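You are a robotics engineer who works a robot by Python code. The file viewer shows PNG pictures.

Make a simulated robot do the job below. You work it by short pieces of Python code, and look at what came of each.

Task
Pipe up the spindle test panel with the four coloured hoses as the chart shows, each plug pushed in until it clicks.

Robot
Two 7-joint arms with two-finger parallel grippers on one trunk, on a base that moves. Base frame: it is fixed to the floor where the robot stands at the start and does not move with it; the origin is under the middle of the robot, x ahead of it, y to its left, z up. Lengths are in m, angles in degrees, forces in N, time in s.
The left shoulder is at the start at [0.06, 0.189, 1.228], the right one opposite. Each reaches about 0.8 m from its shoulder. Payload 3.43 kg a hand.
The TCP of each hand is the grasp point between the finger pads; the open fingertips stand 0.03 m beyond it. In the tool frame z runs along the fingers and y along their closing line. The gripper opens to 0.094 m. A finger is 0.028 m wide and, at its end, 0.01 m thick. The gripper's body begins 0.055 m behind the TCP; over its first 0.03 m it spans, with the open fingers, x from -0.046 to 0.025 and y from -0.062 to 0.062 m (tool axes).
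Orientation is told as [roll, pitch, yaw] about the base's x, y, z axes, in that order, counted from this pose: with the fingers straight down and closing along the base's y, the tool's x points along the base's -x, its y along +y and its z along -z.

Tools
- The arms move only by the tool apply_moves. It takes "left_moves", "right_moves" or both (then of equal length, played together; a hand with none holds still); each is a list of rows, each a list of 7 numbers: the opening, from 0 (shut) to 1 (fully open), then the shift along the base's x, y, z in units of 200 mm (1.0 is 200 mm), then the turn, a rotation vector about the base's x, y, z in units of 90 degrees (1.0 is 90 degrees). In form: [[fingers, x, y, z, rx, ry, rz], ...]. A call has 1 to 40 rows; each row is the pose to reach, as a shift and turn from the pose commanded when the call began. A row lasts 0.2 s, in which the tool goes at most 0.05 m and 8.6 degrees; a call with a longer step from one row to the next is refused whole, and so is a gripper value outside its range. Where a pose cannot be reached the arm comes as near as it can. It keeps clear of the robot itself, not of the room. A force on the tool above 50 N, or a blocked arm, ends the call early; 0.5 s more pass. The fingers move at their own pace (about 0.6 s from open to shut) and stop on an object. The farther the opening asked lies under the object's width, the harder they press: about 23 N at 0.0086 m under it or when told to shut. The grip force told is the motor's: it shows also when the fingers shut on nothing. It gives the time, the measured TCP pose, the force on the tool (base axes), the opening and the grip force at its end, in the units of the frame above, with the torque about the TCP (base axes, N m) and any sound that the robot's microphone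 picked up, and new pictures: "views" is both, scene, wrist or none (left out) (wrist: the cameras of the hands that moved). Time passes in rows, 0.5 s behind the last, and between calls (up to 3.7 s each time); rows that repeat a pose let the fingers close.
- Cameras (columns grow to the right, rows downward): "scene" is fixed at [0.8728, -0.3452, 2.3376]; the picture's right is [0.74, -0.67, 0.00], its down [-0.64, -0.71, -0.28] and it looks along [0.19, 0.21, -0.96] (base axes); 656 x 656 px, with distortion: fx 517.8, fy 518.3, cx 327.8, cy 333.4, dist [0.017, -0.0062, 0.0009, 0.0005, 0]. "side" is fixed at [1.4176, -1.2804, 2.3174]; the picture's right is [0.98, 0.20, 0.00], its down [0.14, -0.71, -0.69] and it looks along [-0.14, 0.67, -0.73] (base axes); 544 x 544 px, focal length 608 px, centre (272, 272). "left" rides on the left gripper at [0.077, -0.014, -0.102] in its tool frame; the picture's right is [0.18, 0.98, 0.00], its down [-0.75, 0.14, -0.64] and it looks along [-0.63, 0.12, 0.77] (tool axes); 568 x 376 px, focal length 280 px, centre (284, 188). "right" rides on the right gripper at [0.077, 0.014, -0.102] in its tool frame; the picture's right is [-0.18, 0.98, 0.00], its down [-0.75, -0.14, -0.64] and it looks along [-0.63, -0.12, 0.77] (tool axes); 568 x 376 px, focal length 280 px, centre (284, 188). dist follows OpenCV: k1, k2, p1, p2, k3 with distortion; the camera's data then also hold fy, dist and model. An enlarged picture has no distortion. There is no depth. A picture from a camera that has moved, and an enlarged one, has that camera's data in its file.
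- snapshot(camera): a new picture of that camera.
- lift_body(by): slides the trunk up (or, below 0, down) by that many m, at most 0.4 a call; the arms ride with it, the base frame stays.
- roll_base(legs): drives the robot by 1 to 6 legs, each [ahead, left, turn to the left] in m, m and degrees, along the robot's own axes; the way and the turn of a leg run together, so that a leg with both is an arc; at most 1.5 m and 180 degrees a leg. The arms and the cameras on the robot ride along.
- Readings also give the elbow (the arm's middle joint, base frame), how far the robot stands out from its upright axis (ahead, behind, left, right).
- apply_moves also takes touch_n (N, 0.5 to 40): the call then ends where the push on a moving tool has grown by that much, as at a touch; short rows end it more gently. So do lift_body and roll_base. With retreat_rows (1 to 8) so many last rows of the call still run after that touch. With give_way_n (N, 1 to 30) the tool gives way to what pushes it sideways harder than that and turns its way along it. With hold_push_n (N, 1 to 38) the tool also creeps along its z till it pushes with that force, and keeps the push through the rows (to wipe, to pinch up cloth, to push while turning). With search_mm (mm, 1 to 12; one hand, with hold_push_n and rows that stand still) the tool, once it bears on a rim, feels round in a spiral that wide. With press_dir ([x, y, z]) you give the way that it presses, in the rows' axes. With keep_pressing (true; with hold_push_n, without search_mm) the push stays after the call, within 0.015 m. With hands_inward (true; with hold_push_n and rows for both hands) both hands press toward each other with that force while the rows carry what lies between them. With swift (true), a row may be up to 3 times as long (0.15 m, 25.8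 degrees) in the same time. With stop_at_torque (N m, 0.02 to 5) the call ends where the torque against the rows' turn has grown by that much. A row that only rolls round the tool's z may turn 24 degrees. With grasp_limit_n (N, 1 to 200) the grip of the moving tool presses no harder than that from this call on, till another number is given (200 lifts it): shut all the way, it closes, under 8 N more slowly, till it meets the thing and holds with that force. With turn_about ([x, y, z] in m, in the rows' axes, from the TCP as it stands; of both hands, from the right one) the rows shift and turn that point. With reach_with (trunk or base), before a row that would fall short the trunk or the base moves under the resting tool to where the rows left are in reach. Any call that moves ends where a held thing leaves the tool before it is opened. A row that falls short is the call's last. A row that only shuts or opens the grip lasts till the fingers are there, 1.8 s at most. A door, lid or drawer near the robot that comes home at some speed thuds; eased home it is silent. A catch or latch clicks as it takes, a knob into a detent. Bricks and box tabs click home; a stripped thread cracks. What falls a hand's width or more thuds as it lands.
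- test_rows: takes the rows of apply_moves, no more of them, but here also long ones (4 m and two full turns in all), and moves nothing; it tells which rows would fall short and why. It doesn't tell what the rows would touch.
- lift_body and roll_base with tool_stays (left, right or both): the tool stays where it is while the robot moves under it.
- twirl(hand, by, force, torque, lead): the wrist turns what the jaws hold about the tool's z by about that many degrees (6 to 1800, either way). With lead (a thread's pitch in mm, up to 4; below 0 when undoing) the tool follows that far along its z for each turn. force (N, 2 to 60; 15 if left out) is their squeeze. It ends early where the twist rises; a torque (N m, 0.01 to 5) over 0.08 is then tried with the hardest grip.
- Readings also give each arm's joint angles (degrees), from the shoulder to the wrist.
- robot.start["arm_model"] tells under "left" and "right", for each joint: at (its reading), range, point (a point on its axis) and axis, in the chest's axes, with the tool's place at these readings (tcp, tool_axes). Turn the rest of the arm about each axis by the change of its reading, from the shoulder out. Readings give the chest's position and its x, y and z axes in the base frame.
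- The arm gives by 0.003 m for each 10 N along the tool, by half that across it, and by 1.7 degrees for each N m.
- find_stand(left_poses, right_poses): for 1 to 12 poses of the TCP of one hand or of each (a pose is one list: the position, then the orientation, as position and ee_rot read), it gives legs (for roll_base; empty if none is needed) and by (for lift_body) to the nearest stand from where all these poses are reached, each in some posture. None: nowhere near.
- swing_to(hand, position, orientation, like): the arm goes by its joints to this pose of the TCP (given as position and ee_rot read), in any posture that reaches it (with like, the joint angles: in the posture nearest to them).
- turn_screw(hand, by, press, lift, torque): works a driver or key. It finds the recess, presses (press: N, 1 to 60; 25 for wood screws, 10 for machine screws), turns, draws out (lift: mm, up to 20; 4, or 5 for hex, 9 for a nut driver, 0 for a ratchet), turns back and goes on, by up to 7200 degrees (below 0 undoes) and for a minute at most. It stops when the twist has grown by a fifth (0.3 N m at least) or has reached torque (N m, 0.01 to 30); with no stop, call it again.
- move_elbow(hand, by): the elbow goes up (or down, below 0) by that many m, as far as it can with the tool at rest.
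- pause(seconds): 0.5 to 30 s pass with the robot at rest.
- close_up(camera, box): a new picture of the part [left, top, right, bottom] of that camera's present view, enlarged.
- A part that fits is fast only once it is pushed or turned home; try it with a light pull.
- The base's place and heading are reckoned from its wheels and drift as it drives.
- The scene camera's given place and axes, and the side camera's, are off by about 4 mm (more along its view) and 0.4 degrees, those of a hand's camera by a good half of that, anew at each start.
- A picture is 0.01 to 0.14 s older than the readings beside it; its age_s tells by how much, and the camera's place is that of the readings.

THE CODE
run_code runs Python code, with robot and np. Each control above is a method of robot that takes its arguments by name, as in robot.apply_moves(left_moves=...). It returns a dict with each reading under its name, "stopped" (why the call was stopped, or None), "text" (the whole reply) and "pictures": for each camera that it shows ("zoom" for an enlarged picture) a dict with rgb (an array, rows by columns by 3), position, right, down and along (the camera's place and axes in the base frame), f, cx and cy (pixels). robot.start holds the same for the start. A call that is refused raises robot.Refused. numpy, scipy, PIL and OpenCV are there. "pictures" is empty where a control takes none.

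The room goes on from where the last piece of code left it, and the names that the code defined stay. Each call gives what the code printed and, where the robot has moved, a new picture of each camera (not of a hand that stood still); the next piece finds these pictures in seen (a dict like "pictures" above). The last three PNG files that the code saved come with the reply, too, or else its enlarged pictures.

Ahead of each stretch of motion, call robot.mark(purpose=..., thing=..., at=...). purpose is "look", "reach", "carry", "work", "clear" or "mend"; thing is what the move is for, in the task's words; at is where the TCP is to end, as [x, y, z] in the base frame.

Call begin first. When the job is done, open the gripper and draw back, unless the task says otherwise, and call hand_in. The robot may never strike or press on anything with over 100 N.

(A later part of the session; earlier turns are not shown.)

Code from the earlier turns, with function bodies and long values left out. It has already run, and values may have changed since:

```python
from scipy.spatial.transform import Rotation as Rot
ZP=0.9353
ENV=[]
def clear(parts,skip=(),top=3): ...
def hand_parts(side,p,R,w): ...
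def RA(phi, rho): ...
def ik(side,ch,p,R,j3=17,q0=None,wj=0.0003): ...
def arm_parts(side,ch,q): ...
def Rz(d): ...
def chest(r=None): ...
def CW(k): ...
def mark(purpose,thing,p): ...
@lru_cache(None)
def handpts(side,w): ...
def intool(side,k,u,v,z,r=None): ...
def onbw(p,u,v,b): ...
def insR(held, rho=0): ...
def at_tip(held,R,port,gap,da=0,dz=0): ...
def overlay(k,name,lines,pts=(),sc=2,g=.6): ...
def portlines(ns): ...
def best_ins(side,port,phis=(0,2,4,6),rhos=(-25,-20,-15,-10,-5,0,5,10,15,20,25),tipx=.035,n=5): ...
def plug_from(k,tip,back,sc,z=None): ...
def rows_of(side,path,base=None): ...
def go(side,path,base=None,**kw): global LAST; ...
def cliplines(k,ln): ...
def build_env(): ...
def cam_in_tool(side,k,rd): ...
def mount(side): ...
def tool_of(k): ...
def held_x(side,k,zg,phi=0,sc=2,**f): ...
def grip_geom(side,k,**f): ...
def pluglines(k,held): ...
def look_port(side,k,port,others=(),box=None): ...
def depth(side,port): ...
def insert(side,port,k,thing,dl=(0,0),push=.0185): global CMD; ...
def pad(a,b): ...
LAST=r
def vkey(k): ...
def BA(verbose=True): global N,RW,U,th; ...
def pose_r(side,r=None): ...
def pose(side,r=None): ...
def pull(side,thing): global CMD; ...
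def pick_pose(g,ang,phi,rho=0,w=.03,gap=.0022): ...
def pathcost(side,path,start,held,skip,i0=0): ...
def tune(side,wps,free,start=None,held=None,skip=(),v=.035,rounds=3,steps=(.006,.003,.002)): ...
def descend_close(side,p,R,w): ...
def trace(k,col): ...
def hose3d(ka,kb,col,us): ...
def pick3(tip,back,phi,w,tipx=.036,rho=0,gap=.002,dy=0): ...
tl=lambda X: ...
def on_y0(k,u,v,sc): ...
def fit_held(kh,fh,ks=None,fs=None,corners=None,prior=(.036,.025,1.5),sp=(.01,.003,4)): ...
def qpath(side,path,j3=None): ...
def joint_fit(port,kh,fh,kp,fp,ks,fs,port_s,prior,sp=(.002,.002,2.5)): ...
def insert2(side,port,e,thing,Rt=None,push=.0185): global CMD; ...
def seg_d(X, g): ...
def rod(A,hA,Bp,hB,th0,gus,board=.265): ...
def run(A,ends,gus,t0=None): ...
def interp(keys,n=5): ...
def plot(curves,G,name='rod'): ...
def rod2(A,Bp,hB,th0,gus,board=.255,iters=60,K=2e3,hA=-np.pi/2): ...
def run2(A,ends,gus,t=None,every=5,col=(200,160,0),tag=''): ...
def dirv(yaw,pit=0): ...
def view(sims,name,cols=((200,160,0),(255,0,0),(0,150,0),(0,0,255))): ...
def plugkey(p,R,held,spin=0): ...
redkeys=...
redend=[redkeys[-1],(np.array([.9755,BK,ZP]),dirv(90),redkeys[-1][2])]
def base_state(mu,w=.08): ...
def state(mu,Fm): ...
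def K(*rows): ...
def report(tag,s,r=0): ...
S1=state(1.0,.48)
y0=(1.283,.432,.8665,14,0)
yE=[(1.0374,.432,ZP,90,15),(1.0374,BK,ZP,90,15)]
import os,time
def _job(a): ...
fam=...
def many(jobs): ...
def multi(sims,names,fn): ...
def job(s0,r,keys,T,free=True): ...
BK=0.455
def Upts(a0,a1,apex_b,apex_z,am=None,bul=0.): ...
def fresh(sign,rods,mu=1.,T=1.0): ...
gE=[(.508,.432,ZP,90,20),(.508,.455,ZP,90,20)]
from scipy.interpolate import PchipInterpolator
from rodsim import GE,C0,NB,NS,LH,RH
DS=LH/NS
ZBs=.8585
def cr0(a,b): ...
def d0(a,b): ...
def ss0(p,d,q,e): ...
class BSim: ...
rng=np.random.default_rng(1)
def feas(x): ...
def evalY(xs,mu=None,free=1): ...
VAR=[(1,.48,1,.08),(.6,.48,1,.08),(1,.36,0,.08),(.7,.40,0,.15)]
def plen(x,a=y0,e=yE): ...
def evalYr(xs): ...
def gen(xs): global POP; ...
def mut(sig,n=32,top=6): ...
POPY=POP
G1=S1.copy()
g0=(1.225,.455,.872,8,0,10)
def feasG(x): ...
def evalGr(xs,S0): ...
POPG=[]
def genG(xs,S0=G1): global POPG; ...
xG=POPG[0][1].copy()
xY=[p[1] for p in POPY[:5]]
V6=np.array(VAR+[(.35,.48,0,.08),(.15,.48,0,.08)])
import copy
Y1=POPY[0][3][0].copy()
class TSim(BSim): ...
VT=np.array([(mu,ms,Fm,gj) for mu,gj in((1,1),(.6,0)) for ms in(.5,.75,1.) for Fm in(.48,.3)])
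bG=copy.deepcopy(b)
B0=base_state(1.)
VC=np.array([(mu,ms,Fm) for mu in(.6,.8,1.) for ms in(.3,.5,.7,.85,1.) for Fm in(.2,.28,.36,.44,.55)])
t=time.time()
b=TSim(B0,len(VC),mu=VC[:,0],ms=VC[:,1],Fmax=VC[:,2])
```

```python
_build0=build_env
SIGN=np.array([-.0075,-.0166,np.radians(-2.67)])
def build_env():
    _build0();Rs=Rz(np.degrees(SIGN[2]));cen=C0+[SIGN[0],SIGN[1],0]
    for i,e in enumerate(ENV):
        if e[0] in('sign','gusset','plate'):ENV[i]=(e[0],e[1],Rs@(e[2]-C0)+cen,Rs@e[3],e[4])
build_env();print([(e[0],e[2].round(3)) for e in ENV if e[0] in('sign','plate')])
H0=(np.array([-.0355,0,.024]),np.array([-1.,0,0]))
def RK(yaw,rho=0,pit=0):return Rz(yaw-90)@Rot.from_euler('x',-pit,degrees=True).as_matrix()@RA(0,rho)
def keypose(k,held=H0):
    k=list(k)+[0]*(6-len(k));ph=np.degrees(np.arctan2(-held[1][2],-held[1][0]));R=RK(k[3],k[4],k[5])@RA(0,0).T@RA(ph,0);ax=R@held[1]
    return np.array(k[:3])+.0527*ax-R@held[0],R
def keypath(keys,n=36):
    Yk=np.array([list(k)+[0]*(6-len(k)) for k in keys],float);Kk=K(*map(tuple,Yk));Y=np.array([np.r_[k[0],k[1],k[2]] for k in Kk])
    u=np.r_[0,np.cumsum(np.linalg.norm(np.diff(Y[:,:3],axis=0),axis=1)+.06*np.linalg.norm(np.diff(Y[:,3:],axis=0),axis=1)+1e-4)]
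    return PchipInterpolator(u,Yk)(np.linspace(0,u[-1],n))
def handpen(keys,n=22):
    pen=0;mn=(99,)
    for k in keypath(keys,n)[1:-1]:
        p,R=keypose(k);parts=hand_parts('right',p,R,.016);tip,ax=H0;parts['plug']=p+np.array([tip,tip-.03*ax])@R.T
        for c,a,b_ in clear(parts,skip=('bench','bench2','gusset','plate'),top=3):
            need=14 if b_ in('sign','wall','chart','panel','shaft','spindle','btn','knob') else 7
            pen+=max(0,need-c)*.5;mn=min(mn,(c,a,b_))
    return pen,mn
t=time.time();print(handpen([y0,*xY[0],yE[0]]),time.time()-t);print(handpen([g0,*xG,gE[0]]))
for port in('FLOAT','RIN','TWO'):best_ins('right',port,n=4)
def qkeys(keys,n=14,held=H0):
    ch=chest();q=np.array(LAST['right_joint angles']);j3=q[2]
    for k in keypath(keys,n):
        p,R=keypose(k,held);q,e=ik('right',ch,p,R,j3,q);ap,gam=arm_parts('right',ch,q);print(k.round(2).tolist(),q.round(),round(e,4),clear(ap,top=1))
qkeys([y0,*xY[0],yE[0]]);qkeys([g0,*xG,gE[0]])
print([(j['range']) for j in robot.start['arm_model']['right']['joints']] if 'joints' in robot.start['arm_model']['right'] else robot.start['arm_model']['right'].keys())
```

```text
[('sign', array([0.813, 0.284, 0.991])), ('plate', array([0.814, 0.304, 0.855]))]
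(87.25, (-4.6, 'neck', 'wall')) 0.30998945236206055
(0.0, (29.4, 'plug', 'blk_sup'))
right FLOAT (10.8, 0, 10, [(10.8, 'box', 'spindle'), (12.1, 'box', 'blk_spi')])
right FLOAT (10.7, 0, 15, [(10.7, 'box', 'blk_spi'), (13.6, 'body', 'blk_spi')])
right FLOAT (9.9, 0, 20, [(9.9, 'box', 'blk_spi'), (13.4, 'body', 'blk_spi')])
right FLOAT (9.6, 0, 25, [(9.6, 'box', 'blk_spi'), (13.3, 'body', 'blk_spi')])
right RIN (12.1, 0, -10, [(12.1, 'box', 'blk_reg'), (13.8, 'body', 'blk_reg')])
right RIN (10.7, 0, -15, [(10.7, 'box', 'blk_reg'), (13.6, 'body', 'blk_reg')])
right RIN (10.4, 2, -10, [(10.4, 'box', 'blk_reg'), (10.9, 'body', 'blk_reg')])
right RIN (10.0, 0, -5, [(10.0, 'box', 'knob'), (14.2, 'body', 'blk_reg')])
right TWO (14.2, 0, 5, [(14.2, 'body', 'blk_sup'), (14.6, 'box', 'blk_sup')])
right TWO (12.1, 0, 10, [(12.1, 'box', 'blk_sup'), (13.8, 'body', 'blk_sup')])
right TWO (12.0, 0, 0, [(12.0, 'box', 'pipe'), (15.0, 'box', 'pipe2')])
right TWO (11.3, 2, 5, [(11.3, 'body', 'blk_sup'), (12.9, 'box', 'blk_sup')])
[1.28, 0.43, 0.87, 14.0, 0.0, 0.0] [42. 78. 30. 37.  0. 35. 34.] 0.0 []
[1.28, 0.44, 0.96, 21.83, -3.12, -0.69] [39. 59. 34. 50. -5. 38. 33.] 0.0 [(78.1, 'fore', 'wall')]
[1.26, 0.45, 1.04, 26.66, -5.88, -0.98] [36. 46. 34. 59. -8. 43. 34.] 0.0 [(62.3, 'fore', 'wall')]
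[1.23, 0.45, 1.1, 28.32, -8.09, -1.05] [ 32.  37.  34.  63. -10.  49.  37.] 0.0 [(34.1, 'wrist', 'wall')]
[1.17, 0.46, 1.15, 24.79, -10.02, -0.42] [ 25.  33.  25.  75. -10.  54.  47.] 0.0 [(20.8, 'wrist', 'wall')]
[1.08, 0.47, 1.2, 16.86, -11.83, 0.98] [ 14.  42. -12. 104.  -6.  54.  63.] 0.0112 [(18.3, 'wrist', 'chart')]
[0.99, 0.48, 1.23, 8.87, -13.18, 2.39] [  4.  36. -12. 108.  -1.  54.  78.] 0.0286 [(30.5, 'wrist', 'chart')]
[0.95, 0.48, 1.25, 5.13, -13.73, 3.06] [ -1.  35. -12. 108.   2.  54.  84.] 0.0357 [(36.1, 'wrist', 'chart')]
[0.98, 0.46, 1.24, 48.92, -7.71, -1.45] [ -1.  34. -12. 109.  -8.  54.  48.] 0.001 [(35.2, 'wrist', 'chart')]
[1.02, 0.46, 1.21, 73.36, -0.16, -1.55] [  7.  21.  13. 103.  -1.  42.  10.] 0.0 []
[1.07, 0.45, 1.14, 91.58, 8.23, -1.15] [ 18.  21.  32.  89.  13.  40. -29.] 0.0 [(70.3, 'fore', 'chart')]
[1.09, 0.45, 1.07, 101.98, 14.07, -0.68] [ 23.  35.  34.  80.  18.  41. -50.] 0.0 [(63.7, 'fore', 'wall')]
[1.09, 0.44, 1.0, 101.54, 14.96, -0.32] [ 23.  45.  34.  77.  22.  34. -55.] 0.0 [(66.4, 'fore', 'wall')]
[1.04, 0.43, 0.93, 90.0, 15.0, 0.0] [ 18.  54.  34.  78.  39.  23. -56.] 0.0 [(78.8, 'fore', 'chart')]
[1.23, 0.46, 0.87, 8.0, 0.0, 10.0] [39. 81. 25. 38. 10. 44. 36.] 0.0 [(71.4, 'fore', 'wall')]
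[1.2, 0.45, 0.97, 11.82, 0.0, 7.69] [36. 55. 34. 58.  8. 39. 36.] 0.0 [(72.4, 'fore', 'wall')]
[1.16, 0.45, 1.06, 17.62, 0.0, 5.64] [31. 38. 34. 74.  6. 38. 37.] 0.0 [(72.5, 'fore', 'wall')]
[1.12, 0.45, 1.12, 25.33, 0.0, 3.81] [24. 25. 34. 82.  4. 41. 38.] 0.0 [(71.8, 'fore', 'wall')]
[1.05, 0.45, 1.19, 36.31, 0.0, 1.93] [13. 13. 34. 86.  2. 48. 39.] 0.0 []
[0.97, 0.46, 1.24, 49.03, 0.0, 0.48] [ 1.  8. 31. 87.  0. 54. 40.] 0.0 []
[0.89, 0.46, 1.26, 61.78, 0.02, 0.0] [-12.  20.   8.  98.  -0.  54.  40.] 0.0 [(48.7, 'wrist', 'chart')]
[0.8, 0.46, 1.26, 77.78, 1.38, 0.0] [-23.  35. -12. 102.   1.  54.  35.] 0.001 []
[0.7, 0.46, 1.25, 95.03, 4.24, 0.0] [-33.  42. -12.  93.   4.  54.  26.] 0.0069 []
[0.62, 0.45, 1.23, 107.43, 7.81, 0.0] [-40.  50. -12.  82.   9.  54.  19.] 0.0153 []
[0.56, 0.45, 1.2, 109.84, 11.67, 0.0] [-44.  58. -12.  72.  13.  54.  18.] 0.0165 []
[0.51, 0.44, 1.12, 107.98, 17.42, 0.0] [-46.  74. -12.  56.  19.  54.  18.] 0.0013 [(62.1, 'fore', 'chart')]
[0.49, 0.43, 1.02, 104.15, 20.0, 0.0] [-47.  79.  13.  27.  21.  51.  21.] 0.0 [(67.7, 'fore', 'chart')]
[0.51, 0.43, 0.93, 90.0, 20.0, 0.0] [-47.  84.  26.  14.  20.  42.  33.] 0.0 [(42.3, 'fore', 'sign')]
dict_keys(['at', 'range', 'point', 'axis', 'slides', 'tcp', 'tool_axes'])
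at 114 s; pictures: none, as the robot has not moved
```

```python
CH=chest();Q0=np.array(LAST['right_joint angles'])
def armpen(keys,n=12):
    q=Q0.copy();pen=0
    for k in keypath(keys,n)[1:-1]:
        p,R=keypose(k);q,e=ik('right',CH,p,R,25,q);pen+=e*1000*.7+max(0,q[5]-51)*.3+max(0,-q[2])*.08;ap,_=arm_parts('right',CH,q)
        for c,a,b_ in clear(ap,top=1):pen+=max(0,25-c)*.3
    return pen
t=time.time();print(armpen([g0,*xG,gE[0]]),time.time()-t)
VT=np.array([(1,1.,.36,1),(1,.75,.36,0),(.6,.9,.4,0),(1,.5,.33,1)])
class Opt:
    def __init__(s,S0,r,k0,kE,lo,hi,anchor,T):s.__dict__.update(locals());s.pop=[]
    def feas(s,x):
        x=np.clip(x,s.lo,s.hi)
        for k in x:
            v=k[:3]-s.anchor;L=np.linalg.norm(v)
            if L>.42:k[:3]=s.anchor+v*.42/L
        return x
    def geo(s,x):
        keys=[s.k0,*x,s.kE[0]];h=handpen(keys,16)[0]
        return h if h>12 else h+armpen(keys)
    def gen(s,xs,gs=None):
        gs=gs or [s.geo(x) for x in xs];nv=len(VT);v=np.tile(VT,(len(xs),1));b=TSim(s.S0,len(v),mu=v[:,0],ms=v[:,1],Fmax=v[:,2],gj=v[:,3])
        b.run(s.T,s.r,[K(s.k0,*map(tuple,x),*s.kE) for x in xs for _ in range(nv)]);b.run(.5)
        off=np.hypot(b.sign[0],b.sign[1])*1000;c=np.nan_to_num(off+2*np.degrees(b.tilt)+1.5*np.degrees(b.tmax)+20*np.abs(b.Fs[1]),nan=999).reshape(-1,nv)
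        for i,x in enumerate(xs):
            sl=slice(i*nv,i*nv+nv);s.pop.append(dict(f=c[i].mean()+gs[i]+8*plen(x,s.k0,s.kE),x=x,g=gs[i],off=off[sl].round(),tilt=np.degrees(b.tilt[sl]).round(),tmax=np.degrees(b.tmax[sl]).round(),S=[b.get(j) for j in range(i*nv,i*nv+nv)]))
        s.pop.sort(key=lambda d:d['f']);s.pop=s.pop[:24]
    def step(s,sig,n=20,seeds=None,tmax=25,top=5):
        t0=time.time();c=[]
        while time.time()-t0<tmax and len([1 for g,_ in c if g<3])<n:
            P=seeds or [d['x'] for d in s.pop[:top]];i,j=rng.integers(0,len(P),2);u=rng.uniform(-.1,.6)
            x=s.feas(P[i]*(1-u)+P[j]*u+rng.normal(size=s.lo.shape)*(s.hi-s.lo)*sig*(rng.random(s.lo.shape)<.6));c.append((s.geo(x),x))
        c.sort(key=lambda z:z[0]);c=c[:n];s.gen([x for g,x in c],[g for g,x in c])
    def show(s,n=4):
        for d in s.pop[:n]:print(round(d['f'],1),'g',round(d['g'],1),d['off'],d['tilt'],d['tmax'],np.c_[d['x'][:,:3].round(3),d['x'][:,3:].round()].tolist())
loG=np.array([[1.05,.42,.98,0,-5,-15],[.7,.42,1.08,0,-5,-25],[.48,.42,1.05,50,-5,-25],[.46,.42,.98,70,10,-15]]);hiG=np.array([[1.2,.49,1.2,60,25,10],[1.05,.5,1.3,120,30,15],[.8,.5,1.3,160,30,15],[.56,.46,1.12,140,30,10]])
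gE=[(.508,.432,ZP,90,22),(.508,.455,ZP,90,22)]
OG=Opt(G1,2,g0,gE,loG,hiG,np.array([.796,.43,.94]),2.8)
sd=[np.array(v,float) for v in([[1.15,.46,1.08,25,8,0],[.9,.47,1.24,70,10,-10],[.58,.46,1.19,120,20,-10],[.49,.43,1.03,110,22,0]],[[1.15,.46,1.08,40,8,0],[.85,.47,1.22,110,5,-10],[.55,.46,1.16,140,15,-10],[.48,.43,1.0,115,22,0]])]
t=time.time();OG.step(.15,seeds=sd);print(time.time()-t);OG.show()
```

```text
33.38964724088924 2.059169292449951
52.574071645736694
36.8 g 0.9 [19. 19. 18. 19.] [0. 0. 0. 0.] [0. 0. 0. 0.] [[1.15, 0.46, 1.059, 14.0, 8.0, -4.0], [0.902, 0.475, 1.22, 93.0, 5.0, -10.0], [0.597, 0.457, 1.16, 155.0, 14.0, -21.0], [0.48, 0.43, 0.987, 115.0, 19.0, -4.0]]
38.1 g 0.9 [18. 18. 18. 18.] [0. 0. 0. 0.] [1. 1. 4. 0.] [[1.172, 0.45, 1.074, 33.0, 8.0, 0.0], [0.873, 0.47, 1.228, 75.0, 7.0, -17.0], [0.564, 0.46, 1.174, 131.0, 17.0, -10.0], [0.496, 0.433, 0.981, 113.0, 22.0, -4.0]]
40.2 g 1.8 [18. 18. 18. 18.] [0. 0. 0. 0.] [1. 2. 4. 0.] [[1.15, 0.46, 1.134, 27.0, 8.0, 0.0], [0.954, 0.461, 1.24, 70.0, 16.0, -15.0], [0.58, 0.46, 1.19, 120.0, 20.0, -14.0], [0.49, 0.425, 1.071, 113.0, 26.0, 1.0]]
40.6 g 0.9 [18. 18. 18. 18.] [0. 0. 0. 0.] [2. 5. 7. 0.] [[1.157, 0.46, 1.08, 20.0, 13.0, 0.0], [0.875, 0.476, 1.242, 66.0, 7.0, -10.0], [0.653, 0.454, 1.193, 103.0, 27.0, -16.0], [0.491, 0.434, 1.031, 110.0, 22.0, -1.0]]
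at 114 s; pictures: none, as the robot has not moved
```

```python
SG=OG.pop[0]['S'][0];SG.Fmax=.48
loY=np.array([[1.10,.43,.98,-15,-5,-15],[.88,.43,1.08,-30,0,-15],[.9,.43,1.02,-15,-5,-20],[1.02,.43,.95,30,0,-15]]);hiY=np.array([[1.27,.50,1.2,40,25,15],[1.12,.51,1.3,40,30,25],[1.17,.51,1.28,90,30,25],[1.15,.47,1.10,110,28,15]])
OY=Opt(SG,0,y0,yE,loY,hiY,np.array([.858,.43,.94]),2.6)
def armpen(keys,n=7):
    q=Q0.copy();pen=0
    for k in keypath(keys,n)[2:-1]:
        p,R=keypose(k);q,e=ik('right',CH,p,R,25,q);pen+=e*1000*.7+max(0,q[5]-51)*.3+max(0,-q[2])*.08;ap,_=arm_parts('right',CH,q)
        for c,a,b_ in clear(ap,top=1):pen+=max(0,25-c)*.3
    return pen*1.5
sd=[np.array(v,float) for v in([[1.22,.46,1.09,15,8,0],[.96,.49,1.22,0,18,0],[1.0,.48,1.21,35,12,-5],[1.1,.45,1.03,80,15,0]],[[1.2,.47,1.09,5,8,0],[.96,.49,1.2,-10,18,0],[1.06,.48,1.14,5,12,0],[1.11,.46,1.0,55,15,0]])]
t=time.time();OY.step(.17,seeds=sd,n=24,tmax=20);print(time.time()-t);OY.show(6)
```

```text
43.73597240447998
59.9 g 0.0 [39. 23. 19. 49.] [5. 1. 2. 0.] [8. 3. 3. 0.] [[1.215, 0.48, 1.097, 18.0, 8.0, -8.0], [0.91, 0.485, 1.211, -21.0, 14.0, 0.0], [1.0, 0.475, 1.214, 56.0, 12.0, 6.0], [1.1, 0.45, 1.03, 80.0, 15.0, 0.0]]
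60.7 g 0.0 [44. 26. 19. 51.] [6. 1. 2. 0.] [9. 1. 3. 0.] [[1.213, 0.462, 1.09, 15.0, 12.0, -8.0], [0.942, 0.477, 1.232, -2.0, 23.0, 0.0], [1.046, 0.48, 1.158, 29.0, 12.0, 7.0], [1.08, 0.458, 1.007, 61.0, 15.0, 0.0]]
62.0 g 0.0 [48. 24. 19. 54.] [2. 2. 4. 0.] [5. 5. 6. 0.] [[1.262, 0.47, 1.048, 4.0, 9.0, 0.0], [0.96, 0.494, 1.202, -6.0, 18.0, 0.0], [1.063, 0.473, 1.136, -7.0, 13.0, -4.0], [1.088, 0.455, 1.0, 72.0, 15.0, 0.0]]
62.6 g 0.0 [44. 27. 19. 51.] [6. 2. 1. 0.] [8. 7. 3. 0.] [[1.201, 0.469, 1.09, 28.0, 6.0, -1.0], [0.997, 0.487, 1.201, -1.0, 22.0, 4.0], [1.107, 0.48, 1.144, 17.0, 12.0, 6.0], [1.082, 0.45, 1.002, 64.0, 15.0, 0.0]]
63.9 g 0.0 [51. 25. 19. 57.] [0. 3. 5. 0.] [1. 6. 8. 0.] [[1.215, 0.463, 1.093, 14.0, 8.0, 0.0], [0.965, 0.49, 1.215, -13.0, 18.0, 0.0], [0.998, 0.48, 1.192, 28.0, 13.0, -8.0], [1.099, 0.457, 1.02, 82.0, 15.0, 6.0]]
65.0 g 0.0 [36. 33. 19. 47.] [13.  0.  1.  0.] [15.  3.  3.  0.] [[1.201, 0.441, 1.09, 2.0, 2.0, -0.0], [0.971, 0.49, 1.225, 14.0, 25.0, 6.0], [1.0, 0.497, 1.21, 35.0, 12.0, -2.0], [1.1, 0.444, 1.023, 84.0, 17.0, 3.0]]
at 114 s; pictures: none, as the robot has not moved
```

```python
t=time.time();OY.step(.17,n=24,tmax=20);print(time.time()-t);OY.show(6)
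```

```text
48.06309723854065
46.1 g 0.1 [19. 26. 19. 26.] [3. 1. 2. 0.] [4. 2. 3. 0.] [[1.25, 0.463, 1.086, 17.0, 10.0, -7.0], [0.914, 0.473, 1.21, -4.0, 14.0, 0.0], [1.046, 0.474, 1.116, 75.0, 12.0, 9.0], [1.09, 0.451, 1.048, 78.0, 15.0, -5.0]]
52.3 g 0.0 [28. 24. 19. 35.] [3. 2. 2. 0.] [7. 3. 4. 0.] [[1.224, 0.465, 1.079, 21.0, 4.0, 0.0], [0.889, 0.51, 1.216, -10.0, 17.0, 5.0], [1.008, 0.481, 1.106, -8.0, 20.0, -6.0], [1.059, 0.457, 1.032, 99.0, 11.0, 3.0]]
57.3 g 0.0 [48. 29. 19. 53.] [1. 0. 1. 0.] [3. 1. 3. 0.] [[1.201, 0.465, 1.08, 28.0, 6.0, -1.0], [0.997, 0.487, 1.199, -1.0, 22.0, -0.0], [1.079, 0.48, 1.167, 17.0, 12.0, 6.0], [1.098, 0.444, 1.002, 64.0, 10.0, 0.0]]
57.4 g 0.0 [45. 35. 20. 58.] [0. 0. 1. 0.] [0. 1. 3. 0.] [[1.249, 0.456, 1.013, 7.0, 10.0, 0.0], [0.961, 0.493, 1.17, -18.0, 11.0, -2.0], [1.046, 0.452, 1.151, 2.0, 5.0, 1.0], [1.085, 0.454, 1.033, 101.0, 17.0, -4.0]]
59.8 g 0.0 [52. 27. 19. 54.] [0. 1. 2. 0.] [2. 3. 3. 0.] [[1.207, 0.469, 1.086, 13.0, 6.0, -1.0], [0.932, 0.488, 1.201, -7.0, 21.0, -5.0], [1.103, 0.479, 1.176, 23.0, 12.0, 8.0], [1.079, 0.451, 1.008, 65.0, 17.0, -10.0]]
59.9 g 0.0 [39. 23. 19. 49.] [5. 1. 2. 0.] [8. 3. 3. 0.] [[1.215, 0.48, 1.097, 18.0, 8.0, -8.0], [0.91, 0.485, 1.211, -21.0, 14.0, 0.0], [1.0, 0.475, 1.214, 56.0, 12.0, 6.0], [1.1, 0.45, 1.03, 80.0, 15.0, 0.0]]
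at 114 s; pictures: none, as the robot has not moved
```

```python
t=time.time();OY.step(.13,n=24,tmax=20);print(time.time()-t);OY.show(6);multi(OY.pop[0]['S'],list('0123'),'m1')
```

```text
53.21715545654297
46.1 g 0.1 [19. 26. 19. 26.] [3. 1. 2. 0.] [4. 2. 3. 0.] [[1.25, 0.463, 1.086, 17.0, 10.0, -7.0], [0.914, 0.473, 1.21, -4.0, 14.0, 0.0], [1.046, 0.474, 1.116, 75.0, 12.0, 9.0], [1.09, 0.451, 1.048, 78.0, 15.0, -5.0]]
49.8 g 0.0 [20. 34. 20. 27.] [3. 0. 1. 0.] [9. 2. 3. 1.] [[1.177, 0.47, 1.096, 13.0, 6.0, -1.0], [0.931, 0.489, 1.201, 12.0, 27.0, -1.0], [1.071, 0.475, 1.195, 16.0, 9.0, 11.0], [1.078, 0.444, 1.008, 65.0, 24.0, -10.0]]
51.7 g 0.0 [50. 27. 19. 27.] [0. 0. 2. 0.] [2. 2. 3. 0.] [[1.219, 0.461, 1.081, 18.0, 5.0, -0.0], [0.901, 0.498, 1.197, -9.0, 18.0, -1.0], [1.012, 0.48, 1.097, 0.0, 19.0, -2.0], [1.06, 0.455, 1.025, 94.0, 7.0, 4.0]]
52.3 g 0.0 [28. 24. 19. 35.] [3. 2. 2. 0.] [7. 3. 4. 0.] [[1.224, 0.465, 1.079, 21.0, 4.0, 0.0], [0.889, 0.51, 1.216, -10.0, 17.0, 5.0], [1.008, 0.481, 1.106, -8.0, 20.0, -6.0], [1.059, 0.457, 1.032, 99.0, 11.0, 3.0]]
57.0 g 4.5 [19. 34. 20. 39.] [5. 0. 1. 0.] [10.  0.  3.  0.] [[1.228, 0.461, 1.031, 13.0, 5.0, -4.0], [0.902, 0.507, 1.199, -12.0, 13.0, 4.0], [1.033, 0.486, 1.114, -9.0, 12.0, 1.0], [1.064, 0.456, 1.033, 101.0, 12.0, 8.0]]
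57.3 g 0.0 [48. 29. 19. 53.] [1. 0. 1. 0.] [3. 1. 3. 0.] [[1.201, 0.465, 1.08, 28.0, 6.0, -1.0], [0.997, 0.487, 1.199, -1.0, 22.0, -0.0], [1.079, 0.48, 1.167, 17.0, 12.0, 6.0], [1.098, 0.444, 1.002, 64.0, 10.0, 0.0]]
at 114 s; pictures: m1.png
```

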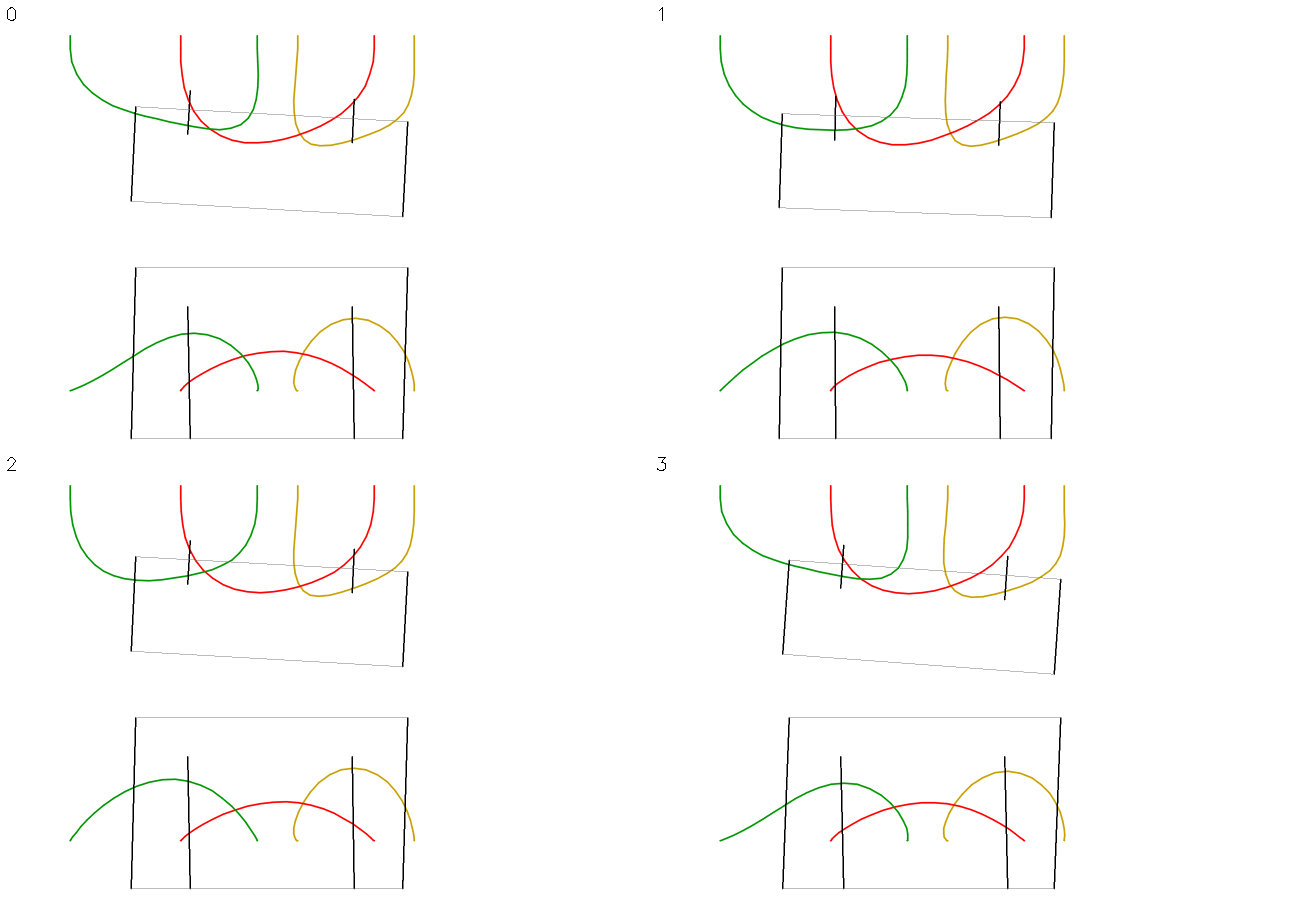

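```python
def hist(S0,r,keys,var,n=8,T=2.6):
    kp=keypath(keys,n*6+1);b=TSim(S0,len(var),mu=var[:,0],ms=var[:,1],Fmax=var[:,2],gj=var[:,3]);out=[]
    for i in range(n):
        b.run(T/n,r,[K(*map(tuple,kp[i*6:i*6+7]))]*b.B);out.append([b.get(j) for j in range(b.B)])
        print(kp[i*6+6].round(2).tolist(),'|',[((b.sign[:2,j]*1000).round().tolist(),round(np.degrees(b.tilt[j])),b.Fs[:,j].round(2).tolist()) for j in range(b.B)])
    return out
x=OY.pop[5]['x'];o=hist(SG,0,[y0,*x,*yE],VT[[3]]);multi([a[0] for a in o[2:]],list('234567'),'m1')
o=hist(S1,0,[y0,*x,*yE],VT[[3]])
x=OY.pop[0]['x'];o=hist(SG,0,[y0,*x,*yE],VT[[3]]);multi([a[0] for a in o[2:]],list('234567'),'m2')
```

```text
[1.25, 0.45, 0.99, 25.21, 2.29, -0.91] | [([-8.0, -19.0], 0, [-0.07, -0.31, -0.09])]
[1.2, 0.47, 1.08, 28.01, 6.15, -1.24] | [([-8.0, -19.0], 0, [-0.09, -0.26, -0.03])]
[1.09, 0.48, 1.15, 15.1, 14.27, -1.04] | [([-8.0, -19.0], 0, [-0.1, -0.25, -0.01])]
[1.0, 0.49, 1.2, -0.83, 21.58, -0.39] | [([-8.0, -19.0], 0, [-0.02, -0.1, 0.09])]
[1.08, 0.48, 1.17, 14.95, 12.35, 6.04] | [([-7.0, -20.0], 0, [0.04, -0.34, -0.16])]
[1.09, 0.46, 1.09, 40.62, 10.81, 2.9] | [([-7.0, -31.0], 0, [-0.05, -0.41, -0.23])]
[1.09, 0.44, 0.99, 68.7, 10.78, 0.0] | [([-11.0, -45.0], 0, [-0.15, -0.34, -0.2])]
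[1.04, 0.46, 0.93, 90.0, 15.0, 0.0] | [([-14.0, -51.0], 0, [-0.19, -0.3, -0.17])]
[1.25, 0.45, 0.99, 25.21, 2.29, -0.91] | [([-8.0, -19.0], 0, [-0.08, -0.26, -0.2])]
[1.2, 0.47, 1.08, 28.01, 6.15, -1.24] | [([-8.0, -19.0], 0, [-0.05, -0.21, -0.17])]
[1.09, 0.48, 1.15, 15.1, 14.27, -1.04] | [([-8.0, -19.0], 0, [-0.11, -0.17, -0.11])]
[1.0, 0.49, 1.2, -0.83, 21.58, -0.39] | [([-8.0, -19.0], 0, [-0.0, -0.01, -0.01])]
[1.08, 0.48, 1.17, 14.95, 12.35, 6.04] | [([-8.0, -20.0], 0, [0.04, -0.25, -0.25])]
[1.09, 0.46, 1.09, 40.62, 10.81, 2.9] | [([-7.0, -29.0], 0, [-0.03, -0.34, -0.3])]
[1.09, 0.44, 0.99, 68.7, 10.78, 0.0] | [([-11.0, -41.0], 0, [-0.13, -0.28, -0.24])]
[1.04, 0.46, 0.93, 90.0, 15.0, 0.0] | [([-14.0, -47.0], 0, [-0.16, -0.24, -0.21])]
[1.27, 0.45, 1.02, 16.39, 6.97, -5.55] | [([-7.0, -17.0], 0, [0.04, -0.14, 0.03])]
[1.23, 0.47, 1.11, 15.84, 10.67, -6.85] | [([-7.0, -17.0], 0, [-0.01, -0.1, 0.09])]
[1.08, 0.47, 1.17, 6.88, 12.68, -4.87] | [([-7.0, -17.0], 0, [-0.08, -0.35, -0.12])]
[0.93, 0.47, 1.21, -2.77, 13.82, -1.51] | [([-7.0, -17.0], 0, [-0.03, -0.12, 0.09])]
[0.94, 0.47, 1.19, 16.49, 13.44, 3.36] | [([-7.0, -17.0], 0, [-0.01, -0.1, 0.09])]
[1.04, 0.47, 1.12, 73.57, 12.1, 9.04] | [([-7.0, -17.0], 0, [0.06, -0.27, -0.0])]
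[1.09, 0.45, 1.03, 79.82, 15.0, -4.18] | [([-6.0, -20.0], 0, [0.15, -0.34, -0.1])]
[1.04, 0.46, 0.93, 90.0, 15.0, 0.0] | [([-4.0, -26.0], 0, [0.13, -0.26, -0.07])]
at 114 s; pictures: m1.png, m2.png
```

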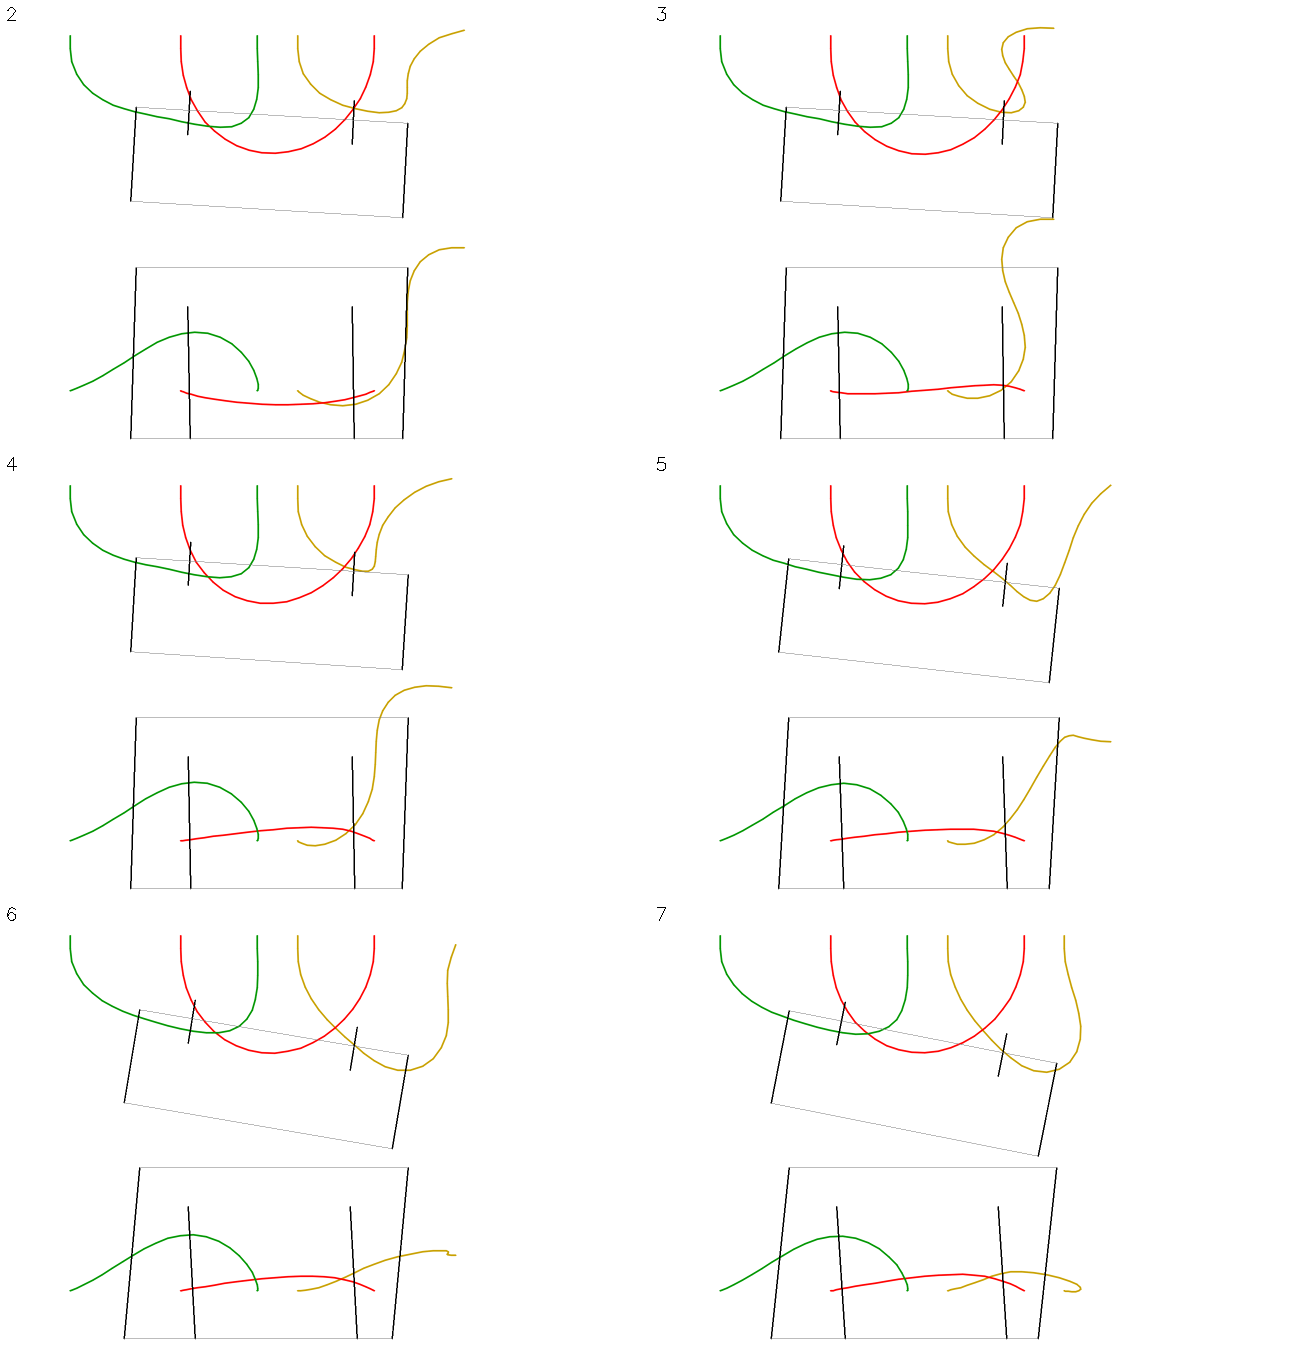

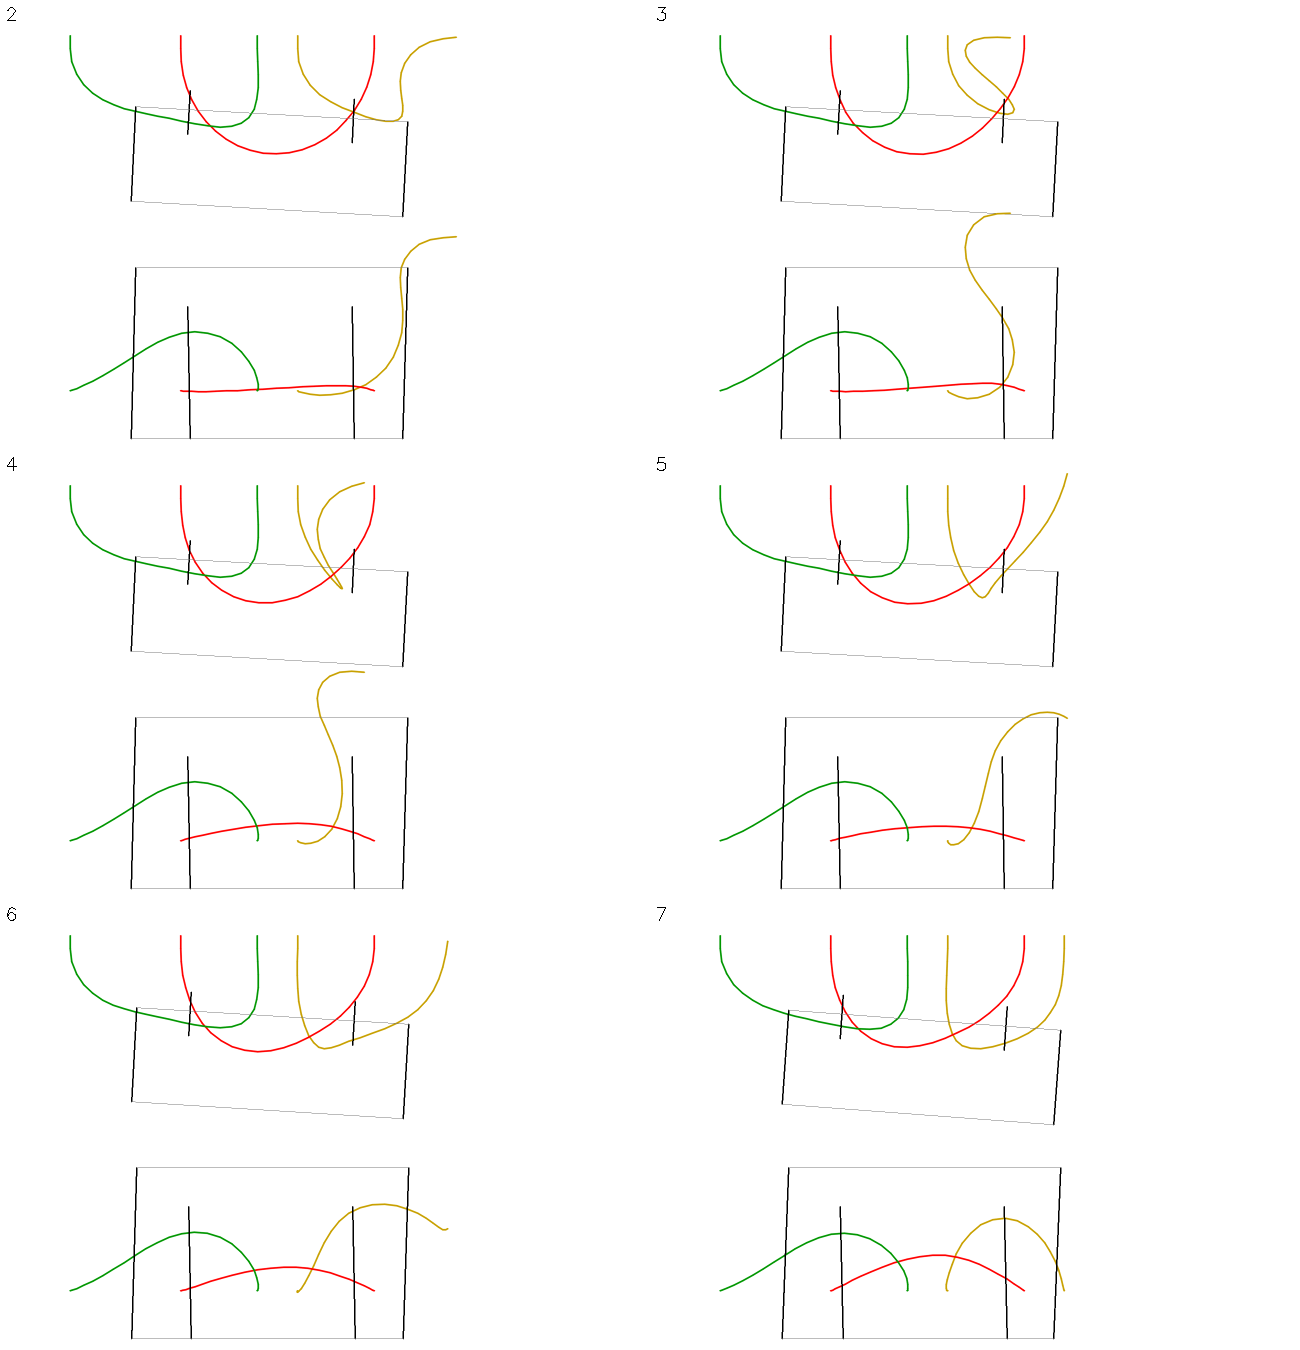

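```python
loY=np.array([[1.10,.43,.98,-15,-5,-15],[.80,.43,1.10,-30,0,-20],[.9,.43,1.05,-15,-5,-20],[1.02,.43,.95,30,0,-15]]);hiY=np.array([[1.27,.50,1.2,40,25,15],[.93,.51,1.3,50,30,25],[1.12,.51,1.28,100,30,25],[1.15,.47,1.10,110,28,15]])
OY1=OY;OY=Opt(SG,0,y0,yE,loY,hiY,np.array([.858,.43,.94]),2.8)
sd=[np.array(v,float) for v in([[1.2,.47,1.12,12,10,-5],[.86,.48,1.21,0,16,0],[1.02,.475,1.15,55,12,5],[1.085,.45,1.03,80,15,-3]],[[1.2,.47,1.12,12,10,-5],[.85,.48,1.2,20,16,-5],[1.0,.48,1.16,35,14,5],[1.08,.45,1.04,70,15,0]])]
t=time.time();OY.step(.13,seeds=sd,n=24,tmax=20);print(time.time()-t);OY.show(10);print([round(d['f']) for d in OY.pop])
```

```text
60.75629377365112
44.8 g 0.0 [19. 28. 19. 23.] [3. 1. 2. 0.] [3. 1. 3. 0.] [[1.227, 0.471, 1.08, 6.0, 16.0, -5.0], [0.853, 0.48, 1.21, -0.0, 19.0, 2.0], [1.02, 0.475, 1.138, 34.0, 9.0, 5.0], [1.085, 0.448, 1.024, 80.0, 15.0, -3.0]]
47.4 g 0.0 [19. 30. 19. 20.] [3. 0. 1. 0.] [6. 2. 4. 3.] [[1.215, 0.473, 1.104, 5.0, 7.0, -5.0], [0.85, 0.469, 1.2, 7.0, 16.0, -8.0], [0.982, 0.48, 1.175, 48.0, 14.0, 11.0], [1.065, 0.448, 1.024, 80.0, 22.0, -3.0]]
47.4 g 0.0 [19. 27. 19. 24.] [3. 1. 1. 0.] [4. 2. 3. 1.] [[1.192, 0.462, 1.12, 12.0, 10.0, -5.0], [0.827, 0.48, 1.21, -9.0, 16.0, 2.0], [1.039, 0.464, 1.134, 45.0, 6.0, 7.0], [1.075, 0.45, 1.038, 80.0, 14.0, -3.0]]
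49.8 g 0.0 [19. 22. 19. 27.] [3. 2. 2. 0.] [7. 4. 5. 0.] [[1.2, 0.473, 1.122, 13.0, 10.0, -6.0], [0.838, 0.48, 1.256, 7.0, 16.0, -20.0], [1.013, 0.477, 1.089, 48.0, 13.0, 5.0], [1.083, 0.45, 1.042, 76.0, 15.0, 0.0]]
50.2 g 0.0 [19. 26. 19. 23.] [5. 2. 4. 0.] [6. 3. 6. 0.] [[1.17, 0.47, 1.143, 12.0, 10.0, -5.0], [0.842, 0.48, 1.211, 10.0, 16.0, 4.0], [1.02, 0.463, 1.15, 47.0, 22.0, 6.0], [1.103, 0.45, 1.035, 80.0, 12.0, -5.0]]
51.1 g 0.0 [19. 23. 19. 21.] [5. 2. 2. 0.] [13.  5.  5.  2.] [[1.2, 0.47, 1.12, 12.0, 14.0, -6.0], [0.858, 0.48, 1.232, 8.0, 16.0, -2.0], [1.073, 0.448, 1.113, 66.0, 15.0, 7.0], [1.069, 0.45, 1.016, 71.0, 15.0, -2.0]]
53.5 g 0.0 [19. 30. 19. 22.] [12.  0.  2.  0.] [16.  0.  3.  0.] [[1.187, 0.47, 1.1, 12.0, 17.0, -5.0], [0.85, 0.48, 1.21, 22.0, 16.0, -4.0], [1.053, 0.474, 1.154, 47.0, 13.0, -0.0], [1.086, 0.459, 1.031, 76.0, 17.0, 1.0]]
53.9 g 0.0 [19. 24. 19. 21.] [12.  1.  2.  0.] [16.  3.  3.  1.] [[1.221, 0.469, 1.147, 12.0, 9.0, -5.0], [0.87, 0.48, 1.205, 10.0, 21.0, -8.0], [1.036, 0.478, 1.155, 45.0, 13.0, 5.0], [1.082, 0.45, 1.018, 75.0, 10.0, -1.0]]
59.4 g 0.0 [19. 26. 19. 34.] [12.  1.  1.  0.] [17.  4.  4.  3.] [[1.191, 0.467, 1.157, 12.0, 10.0, -9.0], [0.83, 0.477, 1.208, 13.0, 16.0, -8.0], [0.997, 0.476, 1.152, 11.0, 12.0, -1.0], [1.055, 0.45, 1.043, 91.0, 15.0, -3.0]]
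60.1 g 0.0 [19. 23. 19. 26.] [17.  3.  2.  0.] [22.  3.  2.  1.] [[1.192, 0.473, 1.134, 12.0, 10.0, -5.0], [0.847, 0.47, 1.226, 1.0, 16.0, 7.0], [1.063, 0.475, 1.143, 54.0, 14.0, 5.0], [1.091, 0.45, 1.03, 80.0, 13.0, -3.0]]
[45, 47, 47, 50, 50, 51, 53, 54, 59, 60, 60, 60, 61, 69]
at 114 s; pictures: none, as the robot has not moved
```

```python
t=time.time();OY.step(.13,n=24,tmax=20);print(time.time()-t);OY.show(10);print([round(d['f']) for d in OY.pop])
```

```text
56.45615744590759
44.8 g 0.0 [19. 28. 19. 23.] [3. 1. 2. 0.] [3. 1. 3. 0.] [[1.227, 0.471, 1.08, 6.0, 16.0, -5.0], [0.853, 0.48, 1.21, -0.0, 19.0, 2.0], [1.02, 0.475, 1.138, 34.0, 9.0, 5.0], [1.085, 0.448, 1.024, 80.0, 15.0, -3.0]]
45.2 g 0.0 [19. 30. 19. 23.] [3. 1. 2. 0.] [3. 1. 2. 0.] [[1.196, 0.471, 1.123, 9.0, 13.0, -5.0], [0.82, 0.48, 1.171, 5.0, 24.0, -6.0], [1.02, 0.469, 1.13, 29.0, 16.0, 7.0], [1.082, 0.449, 1.027, 80.0, 13.0, -5.0]]
47.4 g 0.0 [19. 30. 19. 20.] [3. 0. 1. 0.] [6. 2. 4. 3.] [[1.215, 0.473, 1.104, 5.0, 7.0, -5.0], [0.85, 0.469, 1.2, 7.0, 16.0, -8.0], [0.982, 0.48, 1.175, 48.0, 14.0, 11.0], [1.065, 0.448, 1.024, 80.0, 22.0, -3.0]]
47.4 g 0.0 [19. 27. 19. 24.] [3. 1. 1. 0.] [4. 2. 3. 1.] [[1.192, 0.462, 1.12, 12.0, 10.0, -5.0], [0.827, 0.48, 1.21, -9.0, 16.0, 2.0], [1.039, 0.464, 1.134, 45.0, 6.0, 7.0], [1.075, 0.45, 1.038, 80.0, 14.0, -3.0]]
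47.5 g 0.0 [19. 27. 19. 22.] [3. 0. 2. 0.] [6. 3. 4. 3.] [[1.198, 0.482, 1.138, 7.0, 10.0, -4.0], [0.847, 0.461, 1.204, 3.0, 18.0, -3.0], [0.954, 0.487, 1.166, 48.0, 17.0, 9.0], [1.058, 0.448, 1.028, 72.0, 21.0, -3.0]]
49.8 g 0.0 [19. 22. 19. 27.] [3. 2. 2. 0.] [7. 4. 5. 0.] [[1.2, 0.473, 1.122, 13.0, 10.0, -6.0], [0.838, 0.48, 1.256, 7.0, 16.0, -20.0], [1.013, 0.477, 1.089, 48.0, 13.0, 5.0], [1.083, 0.45, 1.042, 76.0, 15.0, 0.0]]
50.2 g 0.0 [19. 26. 19. 23.] [5. 2. 4. 0.] [6. 3. 6. 0.] [[1.17, 0.47, 1.143, 12.0, 10.0, -5.0], [0.842, 0.48, 1.211, 10.0, 16.0, 4.0], [1.02, 0.463, 1.15, 47.0, 22.0, 6.0], [1.103, 0.45, 1.035, 80.0, 12.0, -5.0]]
51.1 g 0.0 [19. 23. 19. 21.] [5. 2. 2. 0.] [13.  5.  5.  2.] [[1.2, 0.47, 1.12, 12.0, 14.0, -6.0], [0.858, 0.48, 1.232, 8.0, 16.0, -2.0], [1.073, 0.448, 1.113, 66.0, 15.0, 7.0], [1.069, 0.45, 1.016, 71.0, 15.0, -2.0]]
53.5 g 0.0 [19. 30. 19. 22.] [12.  0.  2.  0.] [16.  0.  3.  0.] [[1.187, 0.47, 1.1, 12.0, 17.0, -5.0], [0.85, 0.48, 1.21, 22.0, 16.0, -4.0], [1.053, 0.474, 1.154, 47.0, 13.0, -0.0], [1.086, 0.459, 1.031, 76.0, 17.0, 1.0]]
53.9 g 0.0 [19. 24. 19. 21.] [12.  1.  2.  0.] [16.  3.  3.  1.] [[1.221, 0.469, 1.147, 12.0, 9.0, -5.0], [0.87, 0.48, 1.205, 10.0, 21.0, -8.0], [1.036, 0.478, 1.155, 45.0, 13.0, 5.0], [1.082, 0.45, 1.018, 75.0, 10.0, -1.0]]
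[45, 45, 47, 47, 48, 50, 50, 51, 53, 54, 56, 56, 59, 59, 59, 60, 60, 60, 60, 61, 62, 62, 63, 66]
at 114 s; pictures: none, as the robot has not moved
```

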